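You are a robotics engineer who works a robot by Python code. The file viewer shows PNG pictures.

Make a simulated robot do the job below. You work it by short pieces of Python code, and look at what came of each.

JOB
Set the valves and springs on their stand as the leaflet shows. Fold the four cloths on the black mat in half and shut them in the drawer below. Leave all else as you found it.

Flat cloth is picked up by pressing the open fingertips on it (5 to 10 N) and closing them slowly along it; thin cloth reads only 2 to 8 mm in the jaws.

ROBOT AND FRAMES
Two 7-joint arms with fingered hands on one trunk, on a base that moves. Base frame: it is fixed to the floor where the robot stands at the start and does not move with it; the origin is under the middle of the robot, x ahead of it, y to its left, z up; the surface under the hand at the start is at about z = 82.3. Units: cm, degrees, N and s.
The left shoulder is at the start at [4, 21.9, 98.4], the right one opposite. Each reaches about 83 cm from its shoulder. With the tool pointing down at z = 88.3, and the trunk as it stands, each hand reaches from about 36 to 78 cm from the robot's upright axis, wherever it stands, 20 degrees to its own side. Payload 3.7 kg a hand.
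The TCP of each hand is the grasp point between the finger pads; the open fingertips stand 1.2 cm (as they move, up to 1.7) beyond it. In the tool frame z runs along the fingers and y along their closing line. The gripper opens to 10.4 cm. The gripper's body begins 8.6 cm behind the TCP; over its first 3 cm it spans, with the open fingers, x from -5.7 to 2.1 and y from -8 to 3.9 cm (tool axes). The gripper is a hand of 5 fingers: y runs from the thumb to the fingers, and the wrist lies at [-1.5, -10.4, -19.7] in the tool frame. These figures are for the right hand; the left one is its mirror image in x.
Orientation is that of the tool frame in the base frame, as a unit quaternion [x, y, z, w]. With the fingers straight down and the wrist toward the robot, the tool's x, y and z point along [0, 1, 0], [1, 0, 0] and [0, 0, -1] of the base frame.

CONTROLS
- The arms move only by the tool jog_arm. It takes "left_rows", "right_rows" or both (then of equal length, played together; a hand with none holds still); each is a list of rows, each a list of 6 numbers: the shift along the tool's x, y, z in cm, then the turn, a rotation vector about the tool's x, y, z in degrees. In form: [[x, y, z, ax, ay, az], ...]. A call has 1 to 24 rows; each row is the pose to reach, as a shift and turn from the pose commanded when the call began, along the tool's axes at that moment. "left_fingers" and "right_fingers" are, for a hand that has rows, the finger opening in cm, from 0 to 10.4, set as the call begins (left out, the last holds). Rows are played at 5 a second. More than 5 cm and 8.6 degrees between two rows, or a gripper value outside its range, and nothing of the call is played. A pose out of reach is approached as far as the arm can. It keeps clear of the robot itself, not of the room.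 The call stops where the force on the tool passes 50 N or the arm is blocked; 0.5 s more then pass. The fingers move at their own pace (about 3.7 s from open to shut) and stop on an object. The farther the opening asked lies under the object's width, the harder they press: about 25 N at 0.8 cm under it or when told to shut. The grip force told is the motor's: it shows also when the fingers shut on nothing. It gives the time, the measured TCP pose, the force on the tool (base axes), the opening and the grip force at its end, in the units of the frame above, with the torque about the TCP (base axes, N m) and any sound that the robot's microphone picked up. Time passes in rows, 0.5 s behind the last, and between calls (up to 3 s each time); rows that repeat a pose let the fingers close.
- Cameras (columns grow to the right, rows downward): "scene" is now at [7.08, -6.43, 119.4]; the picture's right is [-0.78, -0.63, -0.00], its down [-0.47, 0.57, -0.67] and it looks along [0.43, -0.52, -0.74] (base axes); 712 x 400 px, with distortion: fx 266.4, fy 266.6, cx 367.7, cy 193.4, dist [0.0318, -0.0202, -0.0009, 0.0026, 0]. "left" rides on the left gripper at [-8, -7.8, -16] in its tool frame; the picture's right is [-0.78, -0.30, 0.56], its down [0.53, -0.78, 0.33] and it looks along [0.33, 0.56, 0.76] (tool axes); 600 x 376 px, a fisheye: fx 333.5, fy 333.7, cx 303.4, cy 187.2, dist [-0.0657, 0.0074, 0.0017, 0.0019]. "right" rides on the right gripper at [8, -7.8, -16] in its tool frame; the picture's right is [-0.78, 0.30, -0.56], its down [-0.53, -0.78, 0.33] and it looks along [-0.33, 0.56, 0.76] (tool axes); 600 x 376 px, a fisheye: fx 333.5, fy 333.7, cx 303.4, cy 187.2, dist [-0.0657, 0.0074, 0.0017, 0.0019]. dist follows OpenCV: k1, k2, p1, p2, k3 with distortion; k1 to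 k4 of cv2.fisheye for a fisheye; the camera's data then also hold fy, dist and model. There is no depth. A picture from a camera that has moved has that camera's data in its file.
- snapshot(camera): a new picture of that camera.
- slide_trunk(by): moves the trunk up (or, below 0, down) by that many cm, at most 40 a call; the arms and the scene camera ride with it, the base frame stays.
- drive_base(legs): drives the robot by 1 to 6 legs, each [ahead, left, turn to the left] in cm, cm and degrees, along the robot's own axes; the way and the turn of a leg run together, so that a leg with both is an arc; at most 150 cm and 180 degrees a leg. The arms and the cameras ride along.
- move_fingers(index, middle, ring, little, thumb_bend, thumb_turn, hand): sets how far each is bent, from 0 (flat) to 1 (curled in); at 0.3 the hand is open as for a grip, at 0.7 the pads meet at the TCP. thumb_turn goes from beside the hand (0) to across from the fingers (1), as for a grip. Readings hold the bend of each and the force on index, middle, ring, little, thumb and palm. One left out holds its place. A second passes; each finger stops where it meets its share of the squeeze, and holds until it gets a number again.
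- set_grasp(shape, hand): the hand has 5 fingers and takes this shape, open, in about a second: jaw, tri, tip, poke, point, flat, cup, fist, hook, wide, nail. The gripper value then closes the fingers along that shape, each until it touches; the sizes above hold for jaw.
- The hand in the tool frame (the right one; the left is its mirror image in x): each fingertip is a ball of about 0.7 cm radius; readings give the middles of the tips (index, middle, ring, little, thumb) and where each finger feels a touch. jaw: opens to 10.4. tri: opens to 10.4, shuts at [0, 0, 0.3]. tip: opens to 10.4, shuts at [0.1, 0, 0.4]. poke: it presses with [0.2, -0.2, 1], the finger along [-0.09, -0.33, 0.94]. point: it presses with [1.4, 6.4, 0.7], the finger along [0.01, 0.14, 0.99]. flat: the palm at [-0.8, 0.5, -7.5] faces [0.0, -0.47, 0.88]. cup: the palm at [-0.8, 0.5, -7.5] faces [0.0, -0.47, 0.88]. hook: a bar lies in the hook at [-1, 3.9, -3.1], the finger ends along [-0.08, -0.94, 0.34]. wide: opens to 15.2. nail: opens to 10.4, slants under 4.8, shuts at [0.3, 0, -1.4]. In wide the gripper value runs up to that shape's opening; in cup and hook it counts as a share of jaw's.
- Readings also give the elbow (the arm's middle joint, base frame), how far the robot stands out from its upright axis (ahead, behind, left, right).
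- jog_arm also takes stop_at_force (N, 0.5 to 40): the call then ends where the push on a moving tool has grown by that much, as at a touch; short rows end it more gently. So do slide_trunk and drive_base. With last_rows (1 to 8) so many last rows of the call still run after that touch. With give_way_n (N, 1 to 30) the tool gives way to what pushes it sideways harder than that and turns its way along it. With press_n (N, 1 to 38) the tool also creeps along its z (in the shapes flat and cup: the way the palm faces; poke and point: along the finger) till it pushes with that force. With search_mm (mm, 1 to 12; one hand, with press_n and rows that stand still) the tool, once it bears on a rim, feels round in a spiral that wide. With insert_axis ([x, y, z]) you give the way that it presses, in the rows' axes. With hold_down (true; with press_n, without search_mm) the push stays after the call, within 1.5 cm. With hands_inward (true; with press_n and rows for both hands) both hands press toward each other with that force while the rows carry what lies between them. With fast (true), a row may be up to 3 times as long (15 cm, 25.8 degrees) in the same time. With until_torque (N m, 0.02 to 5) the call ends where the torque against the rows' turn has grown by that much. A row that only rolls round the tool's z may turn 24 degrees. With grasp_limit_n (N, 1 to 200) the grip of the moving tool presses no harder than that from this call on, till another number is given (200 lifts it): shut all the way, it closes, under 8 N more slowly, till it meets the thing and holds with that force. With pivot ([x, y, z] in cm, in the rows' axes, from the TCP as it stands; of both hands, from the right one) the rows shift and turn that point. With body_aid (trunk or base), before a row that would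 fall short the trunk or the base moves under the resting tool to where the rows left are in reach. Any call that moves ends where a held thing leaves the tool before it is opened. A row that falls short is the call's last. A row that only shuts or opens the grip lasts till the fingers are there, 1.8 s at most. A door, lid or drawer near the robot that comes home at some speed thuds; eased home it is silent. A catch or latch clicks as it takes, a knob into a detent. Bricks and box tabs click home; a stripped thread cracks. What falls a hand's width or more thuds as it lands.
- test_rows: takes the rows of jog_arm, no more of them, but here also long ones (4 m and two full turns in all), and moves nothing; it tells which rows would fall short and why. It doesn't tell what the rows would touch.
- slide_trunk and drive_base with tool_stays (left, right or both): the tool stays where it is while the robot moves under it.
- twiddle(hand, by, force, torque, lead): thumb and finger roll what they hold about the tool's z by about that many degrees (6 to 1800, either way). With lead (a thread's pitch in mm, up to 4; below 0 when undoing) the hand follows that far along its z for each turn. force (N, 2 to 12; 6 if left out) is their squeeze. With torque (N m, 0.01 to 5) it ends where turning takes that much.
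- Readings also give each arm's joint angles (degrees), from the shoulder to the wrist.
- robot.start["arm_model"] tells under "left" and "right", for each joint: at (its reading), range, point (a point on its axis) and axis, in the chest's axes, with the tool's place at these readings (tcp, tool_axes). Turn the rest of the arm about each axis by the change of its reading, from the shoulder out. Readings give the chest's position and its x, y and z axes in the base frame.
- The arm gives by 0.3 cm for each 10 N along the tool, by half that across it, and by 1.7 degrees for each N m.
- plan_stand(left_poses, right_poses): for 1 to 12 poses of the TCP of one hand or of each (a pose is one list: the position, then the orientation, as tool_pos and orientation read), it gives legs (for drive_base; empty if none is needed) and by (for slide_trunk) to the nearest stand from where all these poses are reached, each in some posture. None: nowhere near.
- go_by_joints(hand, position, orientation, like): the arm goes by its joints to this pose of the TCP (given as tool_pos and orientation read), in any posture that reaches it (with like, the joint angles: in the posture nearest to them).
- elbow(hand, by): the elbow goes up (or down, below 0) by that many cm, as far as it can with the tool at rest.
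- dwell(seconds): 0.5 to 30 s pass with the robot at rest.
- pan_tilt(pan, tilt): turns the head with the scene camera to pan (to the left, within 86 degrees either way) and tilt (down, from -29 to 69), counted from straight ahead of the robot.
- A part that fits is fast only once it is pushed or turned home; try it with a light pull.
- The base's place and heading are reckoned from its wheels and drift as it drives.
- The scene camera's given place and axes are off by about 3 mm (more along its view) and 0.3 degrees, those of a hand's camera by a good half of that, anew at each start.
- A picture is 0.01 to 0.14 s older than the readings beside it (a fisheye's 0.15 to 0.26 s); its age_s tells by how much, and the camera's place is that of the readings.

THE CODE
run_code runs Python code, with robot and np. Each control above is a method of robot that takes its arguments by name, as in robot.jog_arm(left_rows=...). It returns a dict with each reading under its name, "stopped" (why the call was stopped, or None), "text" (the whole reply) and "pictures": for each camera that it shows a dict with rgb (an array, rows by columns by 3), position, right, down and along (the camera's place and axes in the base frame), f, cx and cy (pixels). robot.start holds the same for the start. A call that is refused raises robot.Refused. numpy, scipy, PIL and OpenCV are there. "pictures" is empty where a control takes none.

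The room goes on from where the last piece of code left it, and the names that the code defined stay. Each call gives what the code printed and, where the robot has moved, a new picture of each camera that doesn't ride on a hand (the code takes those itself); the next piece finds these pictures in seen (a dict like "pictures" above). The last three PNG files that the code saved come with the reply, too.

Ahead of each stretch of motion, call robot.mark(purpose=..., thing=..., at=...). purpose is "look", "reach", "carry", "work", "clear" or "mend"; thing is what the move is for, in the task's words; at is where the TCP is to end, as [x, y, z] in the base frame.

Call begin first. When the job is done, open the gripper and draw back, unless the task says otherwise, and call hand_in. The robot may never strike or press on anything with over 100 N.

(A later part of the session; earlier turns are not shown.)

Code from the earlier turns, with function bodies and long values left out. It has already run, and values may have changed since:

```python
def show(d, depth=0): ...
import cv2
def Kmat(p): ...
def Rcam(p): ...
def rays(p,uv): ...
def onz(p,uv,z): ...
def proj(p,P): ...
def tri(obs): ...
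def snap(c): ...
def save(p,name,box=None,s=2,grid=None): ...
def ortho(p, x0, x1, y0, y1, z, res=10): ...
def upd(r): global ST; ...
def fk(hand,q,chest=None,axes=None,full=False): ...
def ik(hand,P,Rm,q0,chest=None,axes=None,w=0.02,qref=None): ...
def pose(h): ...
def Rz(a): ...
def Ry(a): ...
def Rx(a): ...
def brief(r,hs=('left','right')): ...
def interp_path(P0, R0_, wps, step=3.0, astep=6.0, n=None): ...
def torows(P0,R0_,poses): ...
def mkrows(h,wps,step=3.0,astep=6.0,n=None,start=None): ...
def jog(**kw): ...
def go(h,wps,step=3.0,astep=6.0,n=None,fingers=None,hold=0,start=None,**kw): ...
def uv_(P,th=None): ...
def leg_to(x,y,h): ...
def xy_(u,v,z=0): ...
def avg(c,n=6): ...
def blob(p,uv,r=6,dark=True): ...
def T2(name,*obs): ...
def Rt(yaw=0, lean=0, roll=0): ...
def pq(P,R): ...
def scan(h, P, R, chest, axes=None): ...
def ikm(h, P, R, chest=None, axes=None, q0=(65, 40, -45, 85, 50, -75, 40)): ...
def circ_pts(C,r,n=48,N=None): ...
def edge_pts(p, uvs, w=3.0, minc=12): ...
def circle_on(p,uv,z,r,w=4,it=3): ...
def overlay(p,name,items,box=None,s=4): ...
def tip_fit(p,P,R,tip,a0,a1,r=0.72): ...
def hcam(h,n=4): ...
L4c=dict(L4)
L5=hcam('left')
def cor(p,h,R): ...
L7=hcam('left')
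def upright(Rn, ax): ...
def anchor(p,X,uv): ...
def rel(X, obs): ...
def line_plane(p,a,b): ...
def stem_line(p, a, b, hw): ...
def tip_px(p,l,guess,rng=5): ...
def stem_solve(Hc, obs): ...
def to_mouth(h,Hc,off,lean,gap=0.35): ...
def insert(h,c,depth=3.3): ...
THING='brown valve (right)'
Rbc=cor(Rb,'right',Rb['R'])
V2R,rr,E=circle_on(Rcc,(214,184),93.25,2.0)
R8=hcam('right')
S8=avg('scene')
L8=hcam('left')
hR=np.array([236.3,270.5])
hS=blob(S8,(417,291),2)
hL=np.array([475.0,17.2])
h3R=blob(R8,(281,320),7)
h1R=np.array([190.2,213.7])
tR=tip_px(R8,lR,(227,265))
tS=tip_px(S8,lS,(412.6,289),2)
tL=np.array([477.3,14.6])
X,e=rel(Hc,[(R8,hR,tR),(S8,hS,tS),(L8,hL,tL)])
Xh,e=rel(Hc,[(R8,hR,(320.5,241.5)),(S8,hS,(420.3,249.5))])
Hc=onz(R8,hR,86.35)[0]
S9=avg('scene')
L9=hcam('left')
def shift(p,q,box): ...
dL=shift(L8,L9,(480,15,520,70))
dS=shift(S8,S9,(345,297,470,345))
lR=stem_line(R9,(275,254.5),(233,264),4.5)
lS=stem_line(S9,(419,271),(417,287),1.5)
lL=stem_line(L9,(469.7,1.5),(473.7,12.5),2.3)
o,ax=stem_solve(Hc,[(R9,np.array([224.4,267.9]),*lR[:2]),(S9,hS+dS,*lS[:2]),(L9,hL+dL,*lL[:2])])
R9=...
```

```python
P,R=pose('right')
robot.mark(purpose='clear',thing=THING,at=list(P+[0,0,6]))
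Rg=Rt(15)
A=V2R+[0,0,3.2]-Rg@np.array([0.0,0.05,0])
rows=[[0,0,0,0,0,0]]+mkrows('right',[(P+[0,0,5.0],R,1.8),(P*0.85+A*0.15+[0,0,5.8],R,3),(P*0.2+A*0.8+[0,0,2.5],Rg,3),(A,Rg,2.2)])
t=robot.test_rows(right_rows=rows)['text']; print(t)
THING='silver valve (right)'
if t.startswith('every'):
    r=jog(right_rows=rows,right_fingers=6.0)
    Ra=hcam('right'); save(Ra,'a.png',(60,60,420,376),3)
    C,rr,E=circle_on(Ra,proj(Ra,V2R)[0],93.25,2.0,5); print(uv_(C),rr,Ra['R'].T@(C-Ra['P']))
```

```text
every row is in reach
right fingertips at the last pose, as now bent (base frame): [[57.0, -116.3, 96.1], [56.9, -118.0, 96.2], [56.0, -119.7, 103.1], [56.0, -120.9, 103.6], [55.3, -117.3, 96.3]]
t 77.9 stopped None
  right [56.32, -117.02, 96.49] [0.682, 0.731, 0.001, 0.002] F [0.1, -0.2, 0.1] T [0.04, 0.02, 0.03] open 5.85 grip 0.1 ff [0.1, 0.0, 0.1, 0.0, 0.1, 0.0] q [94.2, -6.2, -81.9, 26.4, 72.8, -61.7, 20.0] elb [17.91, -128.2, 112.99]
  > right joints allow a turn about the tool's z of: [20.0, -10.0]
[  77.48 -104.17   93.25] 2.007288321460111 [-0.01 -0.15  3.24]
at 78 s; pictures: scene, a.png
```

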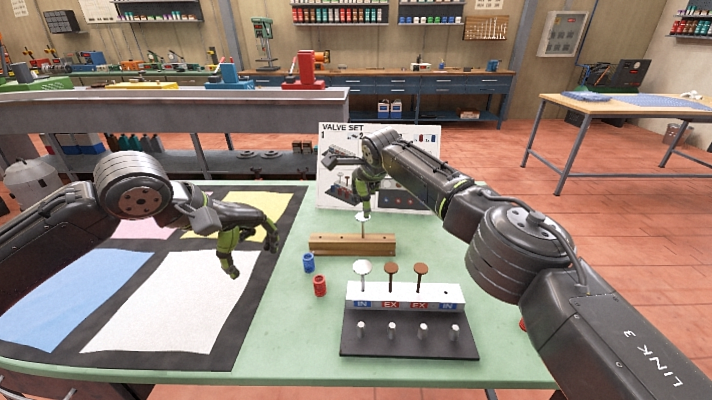

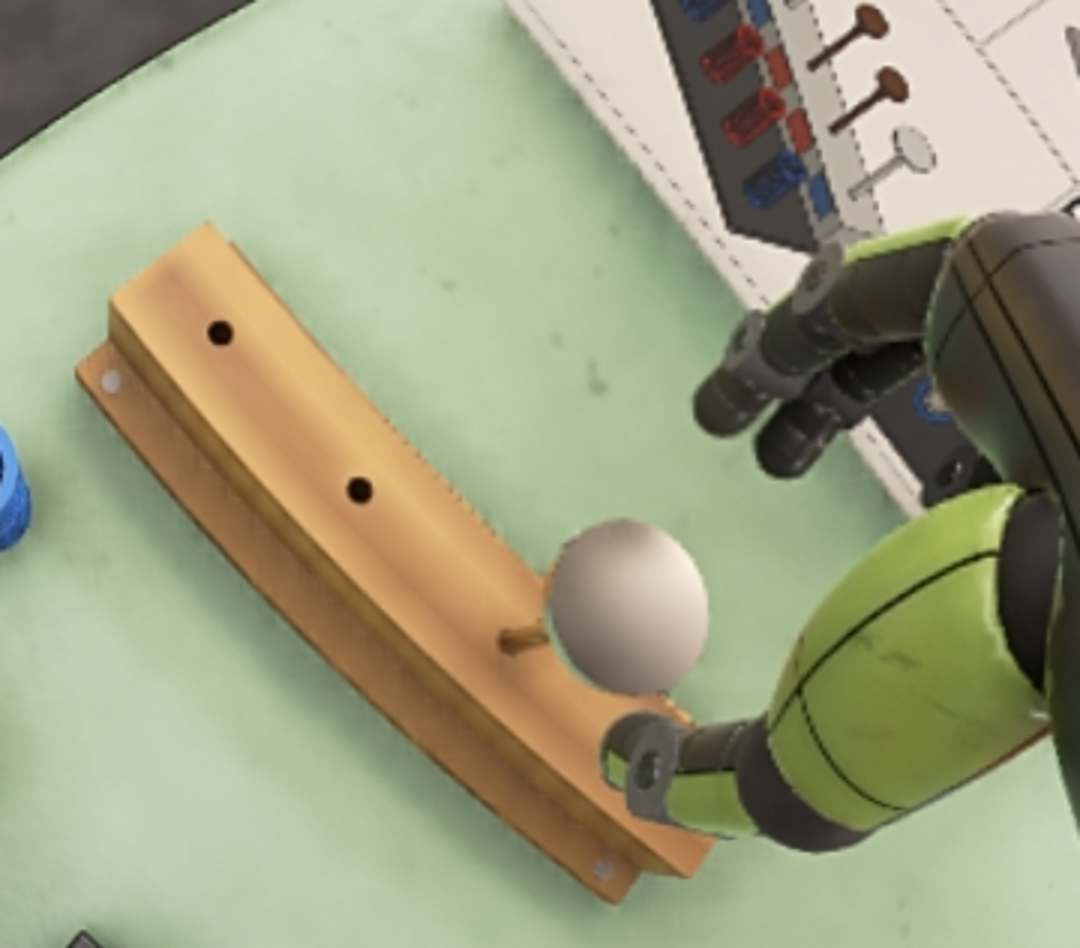

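```python
G=np.array([C[0],C[1],91.5])-Rg@np.array([0.0,0.0,0])
robot.mark(purpose='reach',thing=THING,at=list(G))
r=go('right',[(G,Rg)],step=1.25)
r=jog(right_rows=[[0,0,0,0,0,0]]*2,right_fingers=0,grasp_limit_n=10)
print(r['right_fingertips'])
Rb2=hcam('right'); save(Rb2,'c.png',(180,160,380,320),5,10)
ff=r['right_finger forces']
if ff[0]>1.5 and ff[4]>2 and ff[1]>0.5:
    P,R=pose('right'); Rp=Rt(5)
    H3=xy_(59.05,-122.45,86.35); Gp=H3+[0,0,1.6+8.2]
    robot.mark(purpose='carry',thing=THING,at=list(Gp))
    r=go('right',[(P+[0,0,0.7],R,0.7),(P+[0,0,4.4],R,1.3),(P*0.9+Gp*0.1+[0,0,5.2],R,2.5),(xy_(65,-120.5,97.3),Rp,2.9),(Gp,Rp,2.2)])
    R8=hcam('right'); save(R8,'a.png',(160,190,360,330),6,10)
    S8=avg('scene'); save(S8,'b.png',(410,230,480,300),12,10)
```

```text
t 79.5 stopped None
  right [56.16, -117.12, 91.52] [0.683, 0.731, 0.0, 0.002] F [0.0, -0.1, 0.2] T [0.02, 0.01, 0.01] open 5.85 grip 0.0 ff [0.1, 0.1, 0.1, 0.0, 0.0, 0.0] q [89.2, -4.0, -83.1, 31.1, 69.3, -58.1, 23.8] elb [17.88, -129.5, 110.21]
  > right joints allow a turn about the tool's z of: [20.0, -20.0]
t 82.4 stopped None
  right [56.17, -117.13, 91.51] [0.683, 0.731, 0.0, 0.002] F [0.2, -0.3, 0.3] T [-0.01, 0.02, 0.01] open 1.26 grip 6.8 ff [4.5, 3.8, 0.0, 0.0, 6.8, 0.0] q [89.2, -4.0, -83.1, 31.2, 69.3, -58.1, 23.8] elb [17.88, -129.5, 110.21]
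  > left_mean force: [0.2, 0.14, -0.28]
  > right_mean force: [0.21, -0.18, 0.1]
  > right_touch: [[0.78, 1.72, -1.53], [-0.56, 1.9, -1.45], -, -, [-0.06, -1.93, -1.42]]
  > right joints allow a turn about the tool's z of: [20.0, -20.0]
[[0.94, 1.28, 0.36], [-0.89, 0.62, 0.4], [-2.55, -0.71, -6.17], [-3.6, -0.83, -6.7], [0.02, -1.82, 0.24]]
t 86.2 stopped None
  right [34.52, -131.56, 96.25] [0.743, 0.669, 0.0, -0.001] F [0.3, 0.0, -0.6] T [0.01, 0.05, 0.01] open 1.5 grip 10.3 ff [5.2, 4.0, 0.1, 0.0, 9.2, 0.1] q [96.5, 47.8, -87.1, 110.1, 65.1, -76.0, 60.2] elb [4.2, -153.58, 113.0]
  > right_touch: [[0.84, 1.82, -1.59], [-0.71, 2.05, -1.5], -, -, [-0.14, -1.93, -1.58]]
  > right joints allow a turn about the tool's z of: [150.0, -180.0]
at 86 s; pictures: scene, c.png, a.png, b.png
```

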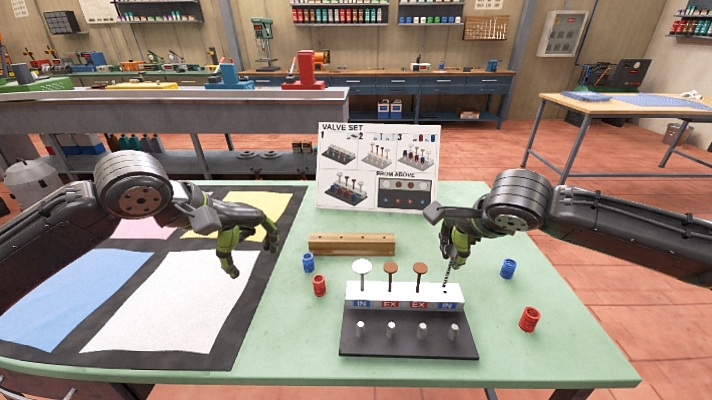

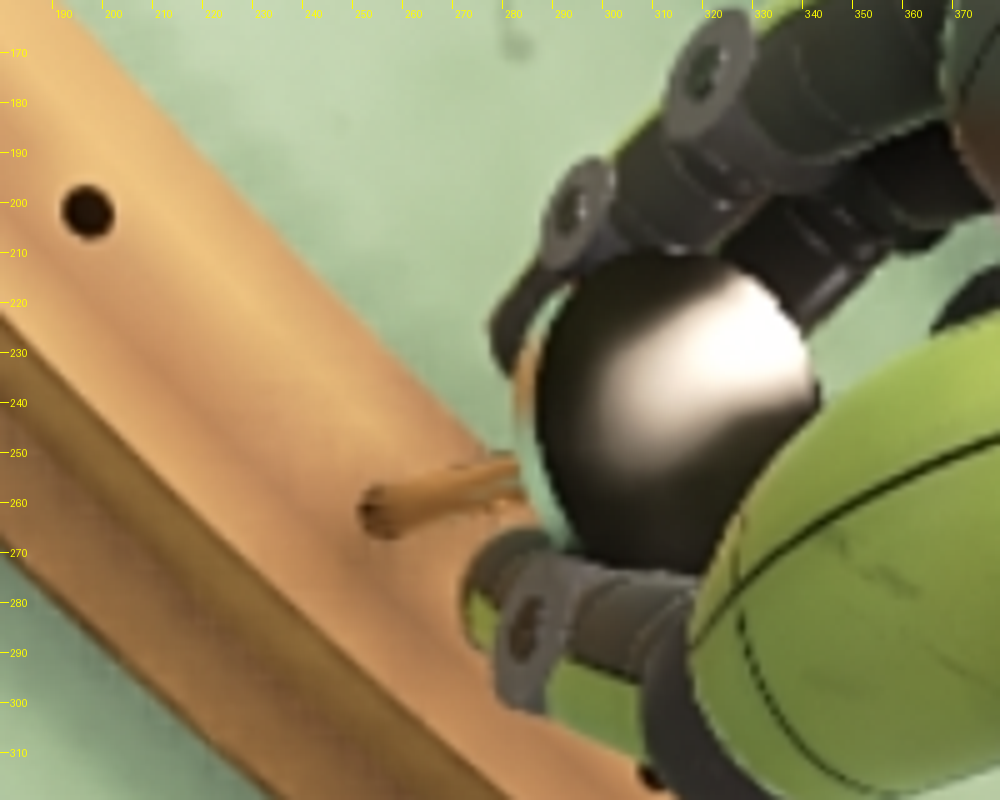

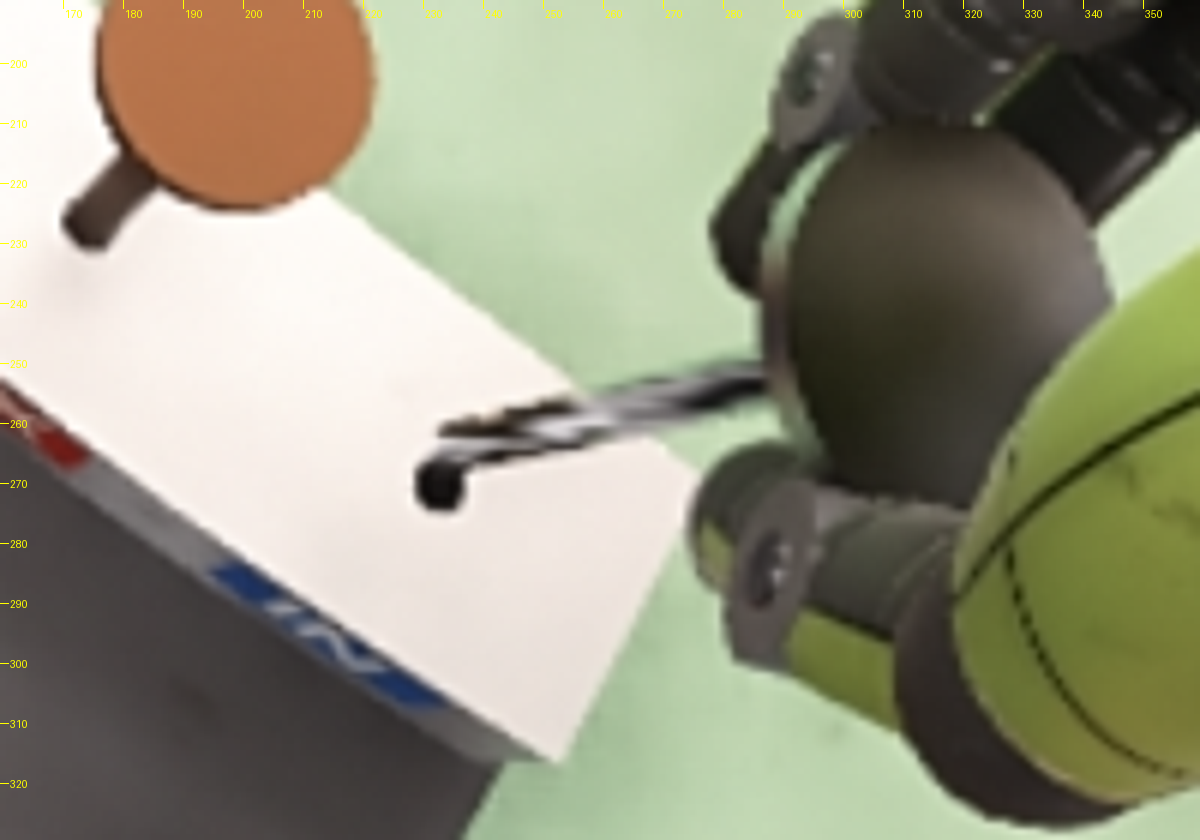

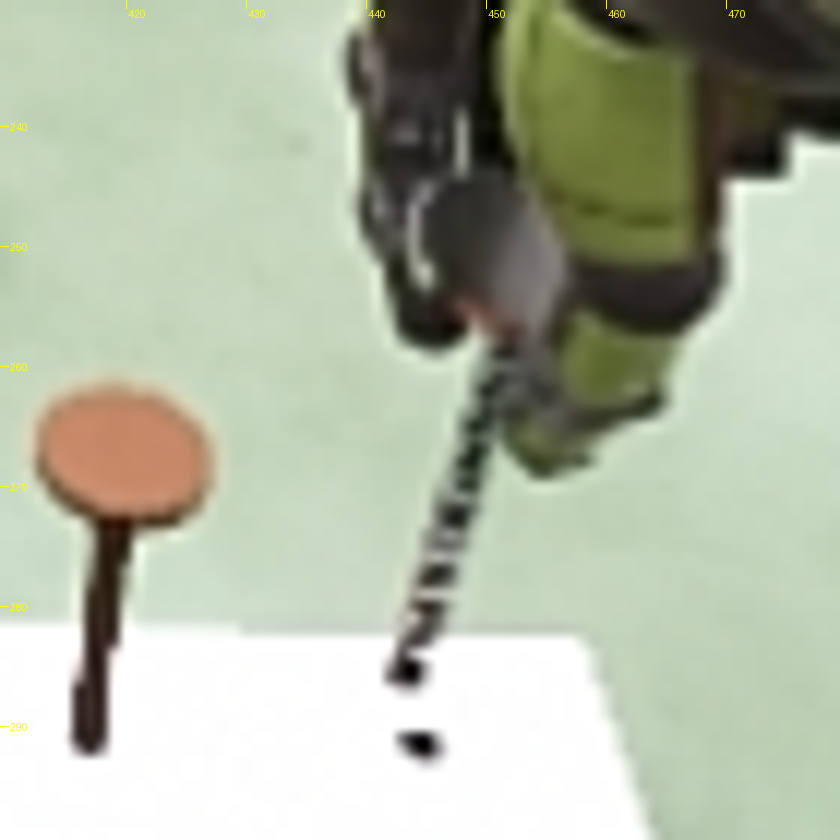

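```python
save(R8,'a.png',(220,240,300,285),14,10)
hR=np.array([233.0,270.3]); hS=blob(S8,(444,292),2); h2R=np.array([174.2,226.6])
for z in(86.0,86.3,86.6):
    Q=onz(R8,[h2R,hR],z); print(z,np.linalg.norm(np.diff(Q,axis=0),axis=1))
Hc=onz(R8,hR,86.35)[0]; print(uv_(Hc))
lS=stem_line(S8,(450,264),(443.3,285),1.5); print(lS)
lR=(np.array([287,253.3]),np.array([235.3,264]))
o,ax=stem_solve(Hc,[(R8,hR,*lR[:2]),(S8,hS,*lS[:2])])
X,e=rel(Hc,[(R8,hR,(235.3,264)),(S8,hS,(443.25,285.2))]); print(uv_(X-Hc),e)
P,R=pose('right'); print(R.T@(X-P))
d=rays(R8,(235.3,264))[0]
for zt in (8.0,8.2,8.4):
    t=(zt-(R.T@(R8['position']-P))[2])/(R.T@d)[2]; Xt=R8['position']+t*d; print(zt,uv_(Xt-Hc),R.T@(Xt-P),proj(anchor(S8,Hc,hS),Xt))
d=rays(R8,(317.8,243))[0]
for zt in (-1.7,-1.9,-2.1):
    t=(zt-(R.T@(R8['position']-P))[2])/(R.T@d)[2]; Xh=R8['position']+t*d; print(zt,uv_(Xh-Hc),R.T@(Xh-P),proj(anchor(S8,Hc,hS),Xh))
```

```text
86.0 [6.18]
86.3 [6.11]
86.6 [6.04]
[  59.05 -122.44   86.35]
(array([450.1 , 264.03]), array([443.52, 285.07]), np.float64(2.625635201527404))
offset [0.07 0.63 0.  ] res [-0. -0.] lean [0.39 4.28] [-0.  0.]
[-0.16  0.65  2.17] [array([0.3, 0.3]), array([-0.1,  0. ])]
[ 0.76 -0.02  7.73]
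8.0 [-0.06  0.61  1.9 ] [0.71 0.07 8.  ] [[443.03 285.73]]
8.2 [0.01 0.56 1.7 ] [0.65 0.14 8.2 ] [[443.08 286.12]]
8.4 [0.08 0.5  1.5 ] [0.59 0.2  8.4 ] [[443.13 286.51]]
-1.7 [ 0.22 -0.22 11.6 ] [-0.13  0.26 -1.7 ] [[453.64 250.69]]
-1.9 [ 0.1  -0.11 11.8 ] [-0.01  0.15 -1.9 ] [[453.44 250.34]]
-2.1 [-0.02 -0.01 12.  ] [ 0.1   0.04 -2.1 ] [[453.23 249.98]]
at 86 s; pictures: a.png
```

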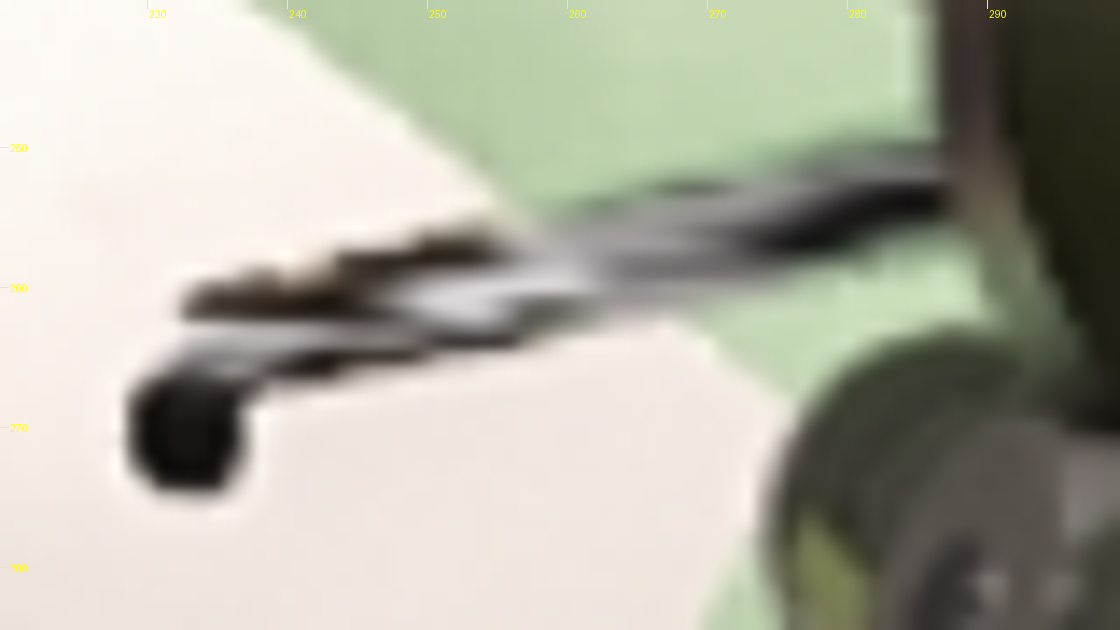

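```python
r=to_mouth('right',Hc,(0.0,0.57,1.8),(-0.3,4.0),gap=0.35)
R9=hcam('right'); save(R9,'a.png',(215,240,295,285),14,10)
S9=avg('scene'); save(S9,'b.png',(425,260,465,300),15,10)
```

```text
tipT [0.66 0.13 8.1 ]
t 87.8 stopped None
  right [34.54, -131.51, 94.8] [0.743, 0.669, -0.026, 0.022] F [0.0, 0.0, -0.6] T [0.01, 0.01, 0.01] open 1.47 grip 9.8 ff [5.2, 4.1, 0.1, 0.0, 9.2, 0.1] q [95.9, 45.8, -89.0, 110.4, 61.7, -78.1, 61.2] elb [5.1, -153.0, 112.8]
  > right_touch: [[0.83, 1.79, -1.68], [-0.72, 2.02, -1.53], -, -, [-0.1, -1.94, -1.58]]
  > right joints allow a turn about the tool's z of: [150.0, -190.0]
at 88 s; pictures: scene, a.png, b.png
```

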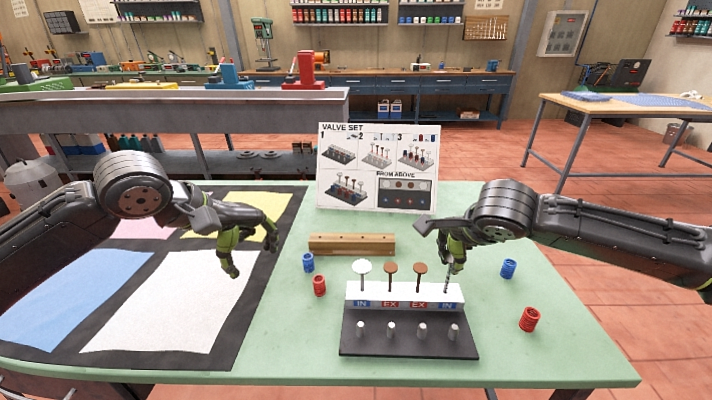

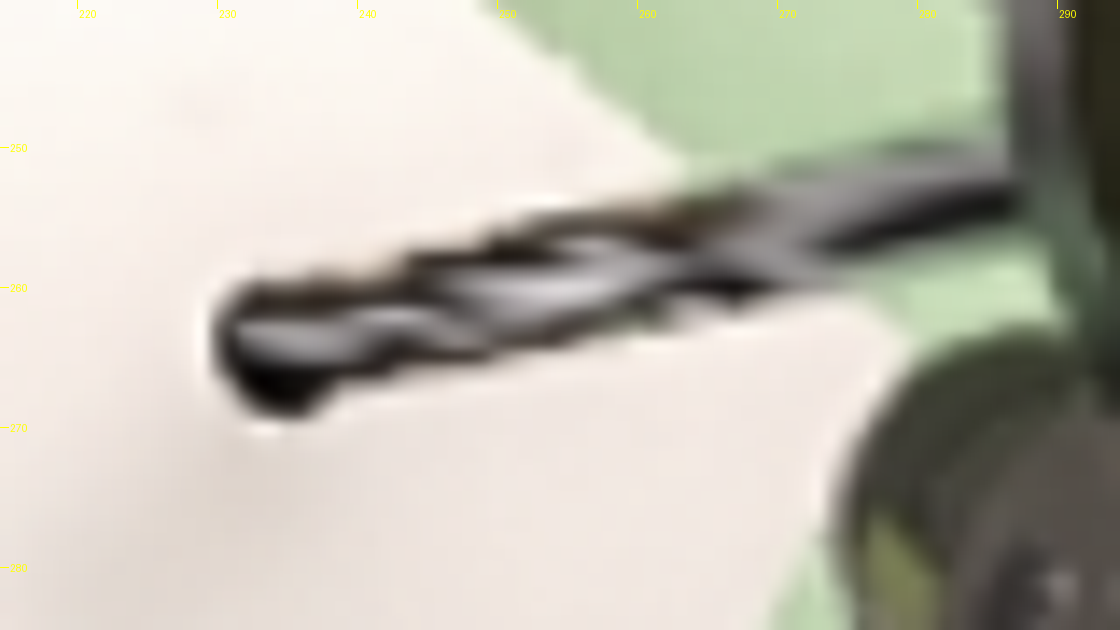

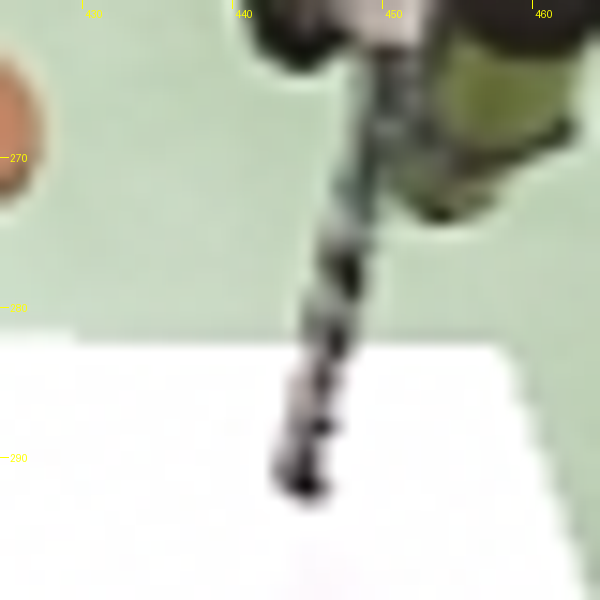

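```python
r=insert('right',xy_(-0.03,-0.06,0),3.3)
R9=hcam('right'); save(R9,'a.png',(160,190,360,330),6,10)
```

```text
t 90.4 stopped stopped in row 9 (right hand): the force on the tool changed by as much as was asked; the commanded pose now lies on the row's line, as far along as the tool got
  right [34.56, -131.48, 91.74] [0.743, 0.669, -0.027, 0.021] F [-0.6, -0.2, 1.2] T [0.0, 0.05, 0.01] open 1.41 grip 10.2 ff [5.2, 4.5, 0.0, 0.0, 9.6, 0.0] q [92.7, 45.9, -91.3, 110.9, 57.5, -75.2, 63.3] elb [5.2, -153.11, 111.62]
  > right_touch: [[0.82, 1.81, -1.68], [-0.7, 2.03, -1.56], -, -, [-0.1, -1.94, -1.81]]
  > right joints allow a turn about the tool's z of: [140.0, -190.0]
  > stopped in row 9 (right hand): the force on the tool changed by as much as was asked; the commanded pose now lies on the row's line, as far along as the tool got
at 90 s; pictures: scene, a.png
```

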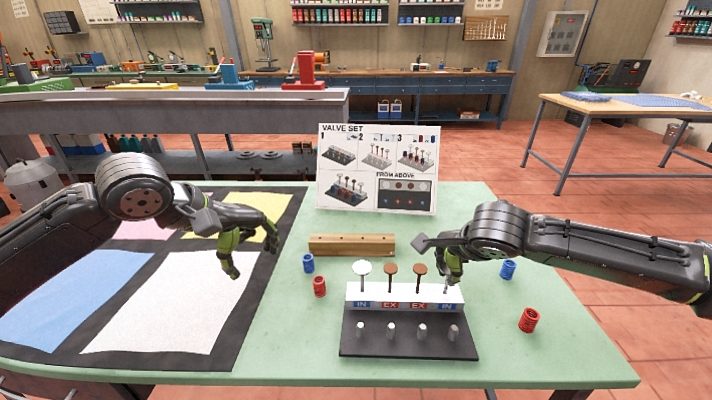

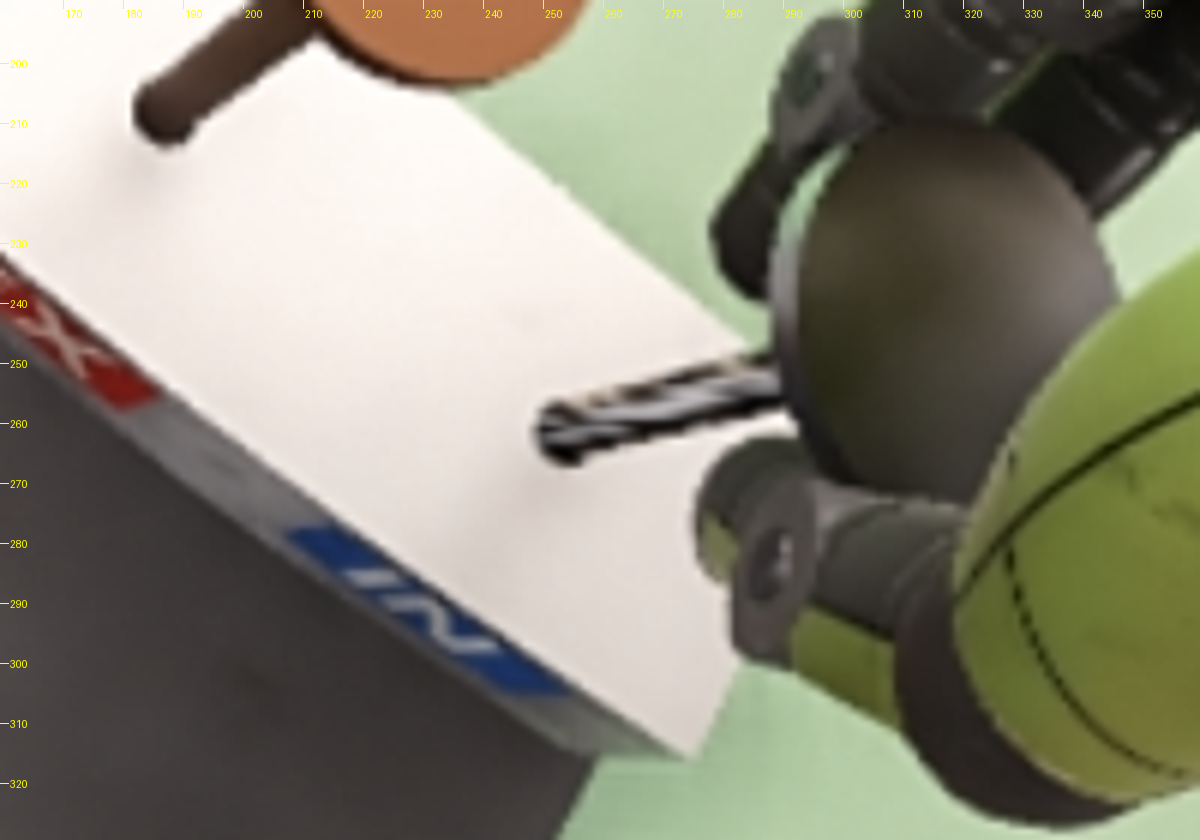

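```python
def tool_on_x(p,uv,x):
    o=p['R'].T@(p['position']-p['P']); d=p['R'].T@rays(p,uv)[0]; return o+d*(x-o[0])/d[0]
print('open4.5 PIP',tool_on_x(L5,(277,155),-1.65),'DIP',tool_on_x(L5,(302,180),-1.65))
print('shut PIP',tool_on_x(L7,(285,173),-1.65),'DIP',tool_on_x(L7,(310.5,200),-1.65))
for x in(-1,-1.7,-2.2): print('knuckle',tool_on_x(L5,(222,131),x),tool_on_x(L5,(205,130),x))
# springs and pegs in the right arm's reckoning
for a in [(16,238.5),(43,283),(75,327),(111,367)]:
    print('peg',uv_(onz(Rbc,blob(Rbc,a,7,False),86.3)[0]))
Lw2=hcam('left')
save(Lw2,'a.png',(280,0,600,220),4,10)
```

```text
open4.5 PIP [-1.65  4.76 -3.02] DIP [-1.65  3.82 -0.96]
shut PIP [-1.65  3.37 -2.87] DIP [-1.65  2.25 -0.91]
knuckle [-1.    4.93 -6.77] [-1.    4.17 -8.06]
knuckle [-1.7   3.71 -7.66] [-1.7   3.02 -8.83]
knuckle [-2.2   2.84 -8.3 ] [-2.2   2.2  -9.38]
peg [  51.23 -103.92   86.3 ]
peg [  51.05 -109.97   86.3 ]
peg [  50.88 -116.01   86.3 ]
peg [  50.73 -122.04   86.3 ]
at 90 s; pictures: a.png
```

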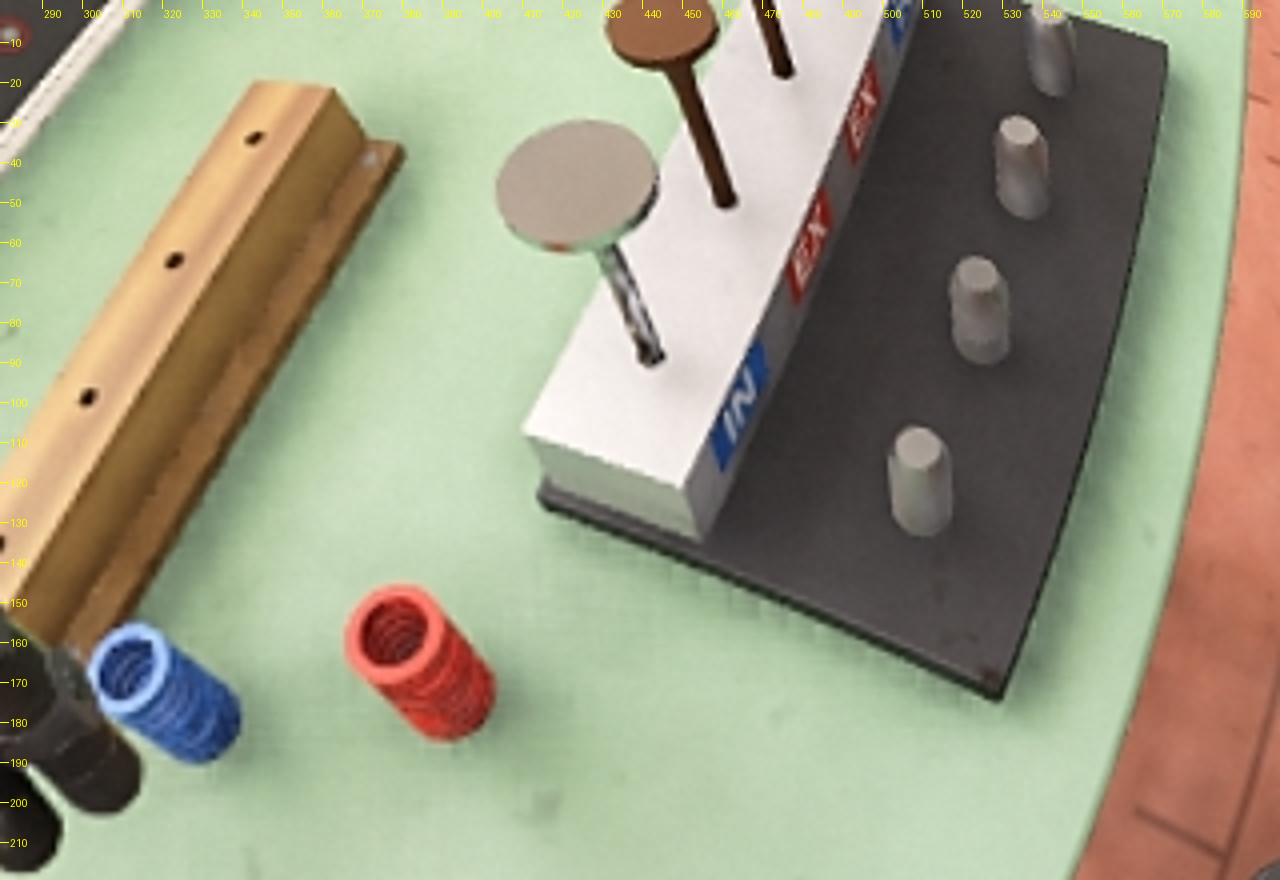

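```python
def ring_on(p,uv,z,r=0.97,w=3): 
    C,rr,E=circle_on(p,uv,z,r,w); return C,rr
SPL={}
for nm,a,b in [('red',(378.3,158),(511.5,355)),('blue',(311.3,166.3),(428.5,338))]:
    Ca,ra=ring_on(Lw2,a,86.0); Cb,rb=ring_on(L4c,b,86.0)
    X,e=tri([(Lw2,proj(Lw2,Ca)[0]),(L4c,proj(L4c,Cb)[0])]); print(nm,uv_(Ca),ra,uv_(Cb),rb,uv_(X),e); SPL[nm]=X
P,R=pose('right'); Rs=Rt(8); Ls=Rt(-12)
A=xy_(54.0,-139.0,91.5)
robot.mark(purpose='reach',thing='red springs',at=list(A))
rr_=[[0,0,0,0,0,0]]+mkrows('right',[(P+[0,0,5.0],R,1.7),(P*0.75+A*0.25+[0,0,5.6],R,3),(P*0.2+A*0.8+[0,0,3],Rs,3),(A,Rs,2.2)])
B=SPL['red']+[0,0,4.5]
lr_=[[0,0,0,0,0,0]]+mkrows('left',[(B+xy_(-1,1,2),Ls),(B,Ls)],n=[len(rr_)-4,3])
t=robot.test_rows(right_rows=rr_,left_rows=lr_)['text']; print(t)
r=jog(right_rows=rr_,left_rows=lr_,right_fingers=5.8,left_fingers=5.0)
Ra=hcam('right'); La=hcam('left'); save(Ra,'a.png',(60,60,420,376),3); save(La,'b.png',(200,60,560,376),3)
```

```text
red [ 61.97 -94.56  86.  ] 0.9724378218643768 [ 61.96 -94.43  86.  ] 0.979916065368527 [ 61.95 -94.49  86.07] [array([-0.4,  0.3]), array([ 0.6, -0.3])]
blue [ 69.23 -90.55  86.  ] 0.9514240892003334 [ 69.22 -90.43  86.  ] 0.9828702275155047 [ 69.2  -90.5   86.07] [array([-0.4,  0.3]), array([ 0.5, -0.3])]
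every row is in reach
left fingertips at the last pose, as now bent (base frame): [[45.8, -107.0, 90.2], [46.5, -105.3, 90.2], [43.1, -102.1, 96.1], [43.4, -101.0, 96.8], [39.2, -103.2, 90.3]]
right fingertips at the last pose, as now bent (base frame): [[27.6, -146.0, 91.1], [27.0, -147.7, 91.1], [25.8, -149.3, 98.0], [25.6, -150.5, 98.5], [24.8, -146.7, 91.2]]
t 95.0 stopped None
  left [42.79, -104.67, 90.53] [0.835, 0.55, 0.0, 0.0] F [0.2, 0.1, -0.2] T [-0.02, 0.01, 0.0] open 5.04 grip 0.1 ff [0.0, 0.1, 0.0, 0.0, 0.0, 0.0] q [75.9, 37.0, -71.5, 101.6, 52.8, -77.2, 49.7] elb [23.22, -72.19, 104.71]
  right [26.48, -146.81, 91.49] [0.727, 0.687, 0.001, -0.001] F [0.1, 0.1, 0.0] T [0.0, 0.01, 0.0] open 5.7 grip 0.1 ff [0.0, 0.0, 0.1, 0.0, 0.0, 0.0] q [90.4, 77.9, -88.8, 116.1, 70.1, -59.9, 36.0] elb [-11.1, -159.3, 110.61]
  > left joints allow a turn about the tool's z of: [130.0, -140.0]
  > right joints allow a turn about the tool's z of: [140.0, -190.0]
at 95 s; pictures: scene, a.png, b.png
```

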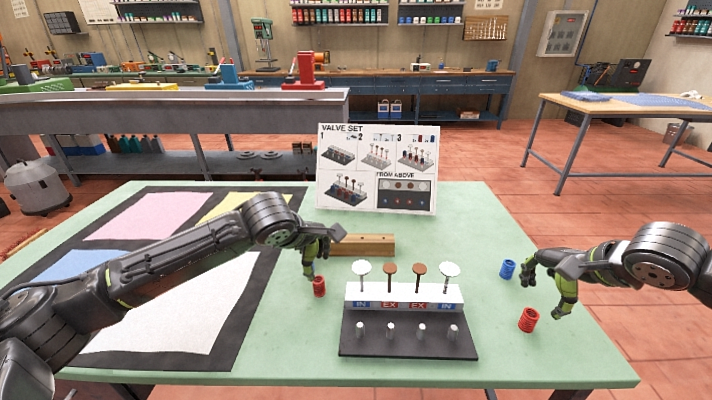

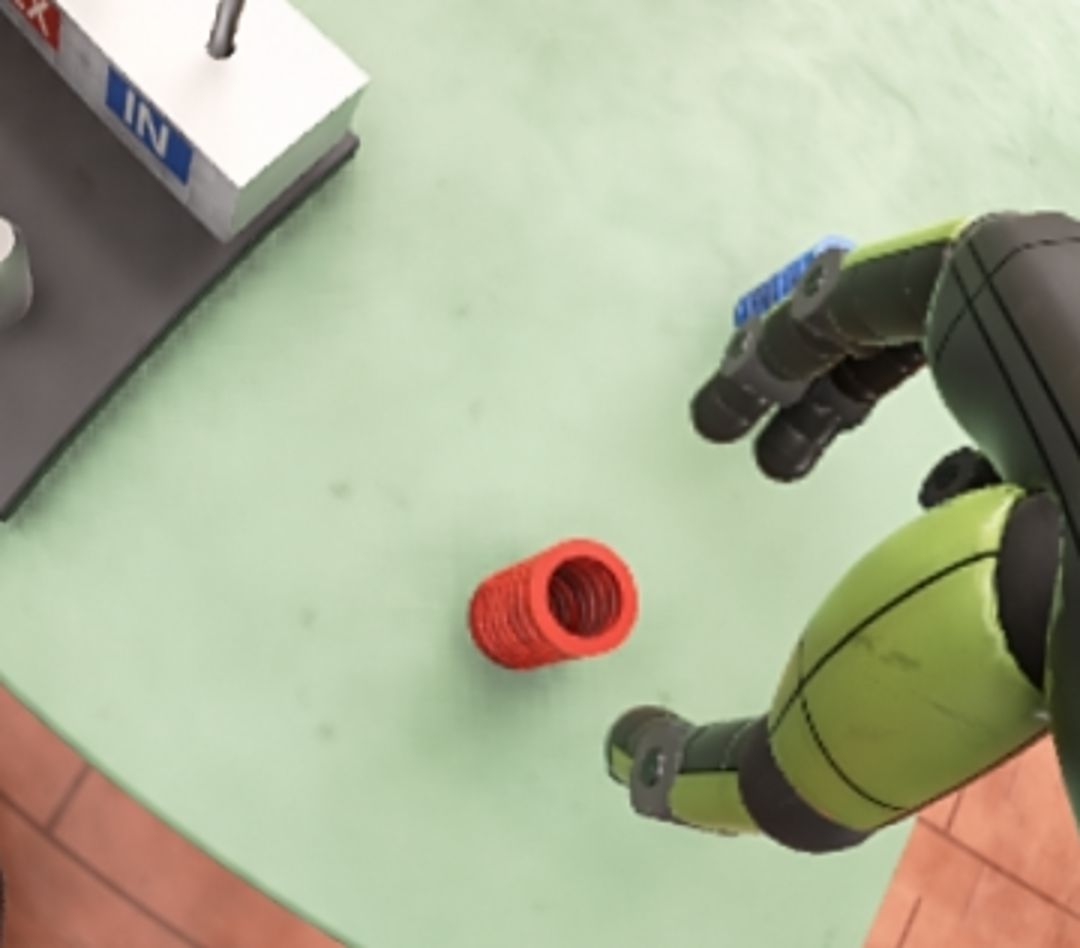

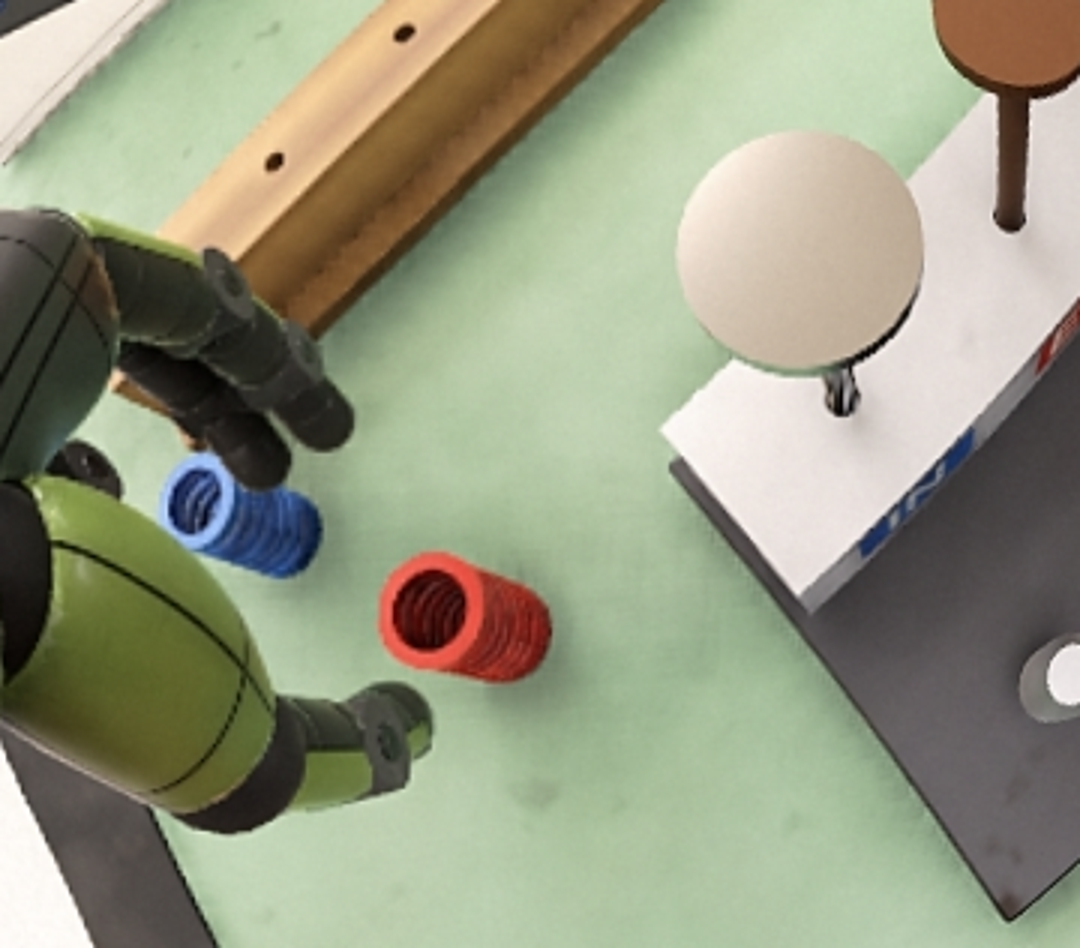

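```python
CL,r1=ring_on(La,(343,263),86.05); print('L',uv_(CL),r1,La['R'].T@(CL-La['P']))
CLb,r1=ring_on(La,(264,227),86.05); print('Lb',uv_(CLb),r1)
for z in (86.3,86.7):
    CR,r2=ring_on(Ra,(254.5,258.7),z); print('R',z,uv_(CR),r2,Ra['R'].T@(CR-Ra['P']))
print('hole3 in Ra',uv_(onz(Ra,(134,74.5),86.3)[0]),uv_(onz(Ra,(134,74.5),85.9)[0]))
# bottom of the springs: vertical through the top centre
def bottom_z(p,C,uv):
    zs=np.arange(80.5,83.5,0.02); best=[]
    for z in zs:
        pts=proj(p,circ_pts([C[0],C[1],z],1.4,72)); t=proj(p,[[C[0],C[1],z]])[0]-proj(p,C)[0]; t/=np.linalg.norm(t)
        best.append(abs((pts@t).max()-np.array(uv)@t))
    return zs[np.argmin(best)]
print(bottom_z(La,CL,(383.2,272)),bottom_z(Ra,CR,(216.5,268)))
```

```text
L [ 61.92 -94.45  86.05] 0.9751210022786548 [ 0.12 -0.08  4.48]
Lb [ 69.16 -90.49  86.05] 0.9696392250916064
R 86.3 [  54.18 -138.6    86.3 ] 0.9961329960131764 [0.42 0.23 5.19]
R 86.7 [  54.01 -138.47   86.7 ] 0.9773637718837215 [0.57 0.08 4.79]
hole3 in Ra [  59.34 -122.39   86.3 ] [  59.61 -122.21   85.9 ]
81.63999999999977 82.5199999999996
at 95 s; pictures: none, as the robot has not moved
```

```python
GR=CR+[0,0,-1.2]-Rs@np.array([-0.02,0.08,0]); GL=CL+[0,0,-1.2]-Ls@np.array([-0.02,0.08,0])
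robot.mark(purpose='reach',thing='red springs',at=list(GR))
r=jog(right_rows=mkrows('right',[(GR+[0,0,3.2],Rs),(GR,Rs)],n=[2,3]),left_rows=mkrows('left',[(GL+[0,0,3.2],Ls),(GL,Ls)],n=[2,3]),right_fingers=4.3,left_fingers=4.3)
Rb3=hcam('right'); Lb3=hcam('left'); ok=True
for p,C in((Rb3,CR),(Lb3,CL)):
    C_,rr=ring_on(p,proj(p,C)[0],C[2]); o=p['R'].T@(C_-p['P']); print(o,rr); ok&=np.hypot(o[0],o[1]-0.08)<0.3
if ok:
    r=jog(right_rows=[[0]*6]*2,left_rows=[[0]*6]*2,right_fingers=0,left_fingers=0,grasp_limit_n=8)
    print(r['right_fingertips'],r['left_fingertips'])
Rb3=hcam('right'); Lb3=hcam('left')
save(Rb3,'a.png',(200,170,380,320),5,10); save(Lb3,'b.png',(230,170,410,320),5,10)
```

```text
t 96.4 stopped None
  left [42.63, -104.45, 84.84] [0.833, 0.553, -0.001, -0.001] F [0.1, 0.1, -0.3] T [-0.02, 0.0, 0.01] open 4.38 grip 0.0 ff [0.0, 0.0, 0.1, 0.0, 0.0, 0.0] q [69.7, 37.4, -73.6, 101.1, 46.5, -72.3, 51.6] elb [22.32, -71.9, 101.91]
  right [26.46, -146.15, 85.4] [0.724, 0.69, 0.0, -0.002] F [0.2, 0.0, 0.0] T [0.01, 0.02, 0.01] open 4.26 grip 0.1 ff [0.1, 0.0, 0.1, 0.0, 0.1, 0.1] q [82.6, 76.7, -91.9, 115.8, 61.3, -52.1, 40.7] elb [-10.61, -159.2, 109.3]
  > left joints allow a turn about the tool's z of: [130.0, -150.0]
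  > right joints allow a turn about the tool's z of: [140.0, -190.0]
[-0.1   0.09 -1.3 ] 1.0011959794255119
[ 0.02  0.24 -1.21] 0.9756510386249354
t 98.3 stopped None
  left [42.62, -104.47, 84.88] [0.833, 0.553, 0.0, 0.0] F [0.3, 0.1, -0.5] T [-0.03, -0.02, 0.01] open 2.1 grip 8.4 ff [3.5, 4.3, 0.0, 0.0, 7.4, 0.0] q [69.7, 37.3, -73.6, 101.1, 46.5, -72.3, 51.6] elb [22.32, -71.9, 101.91]
  right [26.43, -146.17, 85.4] [0.724, 0.69, 0.0, -0.002] F [0.1, -0.2, 0.0] T [0.03, 0.01, 0.02] open 2.25 grip 6.0 ff [2.0, 2.9, 0.1, 0.1, 4.7, 0.0] q [82.6, 76.8, -92.0, 115.9, 61.3, -52.1, 40.7] elb [-10.61, -159.2, 109.3]
  > left_mean force: [0.13, 0.12, -0.29]
  > left_touch: [[-0.71, 1.09, 0.41], [0.77, 1.24, 0.43], -, -, [0.13, -1.47, 0.22]]
  > right_mean force: [0.15, -0.07, 0.08]
  > right_touch: [[0.68, 1.1, 0.42], [-0.68, 1.21, 0.4], -, -, [-0.11, -1.46, 0.23]]
  > left joints allow a turn about the tool's z of: [130.0, -150.0]
  > right joints allow a turn about the tool's z of: [140.0, -190.0]
[[0.87, 1.63, 0.4], [-0.78, 1.67, 0.26], [-2.44, -0.75, -6.31], [-3.65, -0.72, -6.79], [0.05, -1.91, 0.3]] [[-0.82, 1.6, 0.36], [0.81, 1.58, 0.4], [2.54, -0.69, -6.17], [3.65, -0.71, -6.77], [0.04, -2.0, 0.35]]
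at 98 s; pictures: scene, a.png, b.png
```

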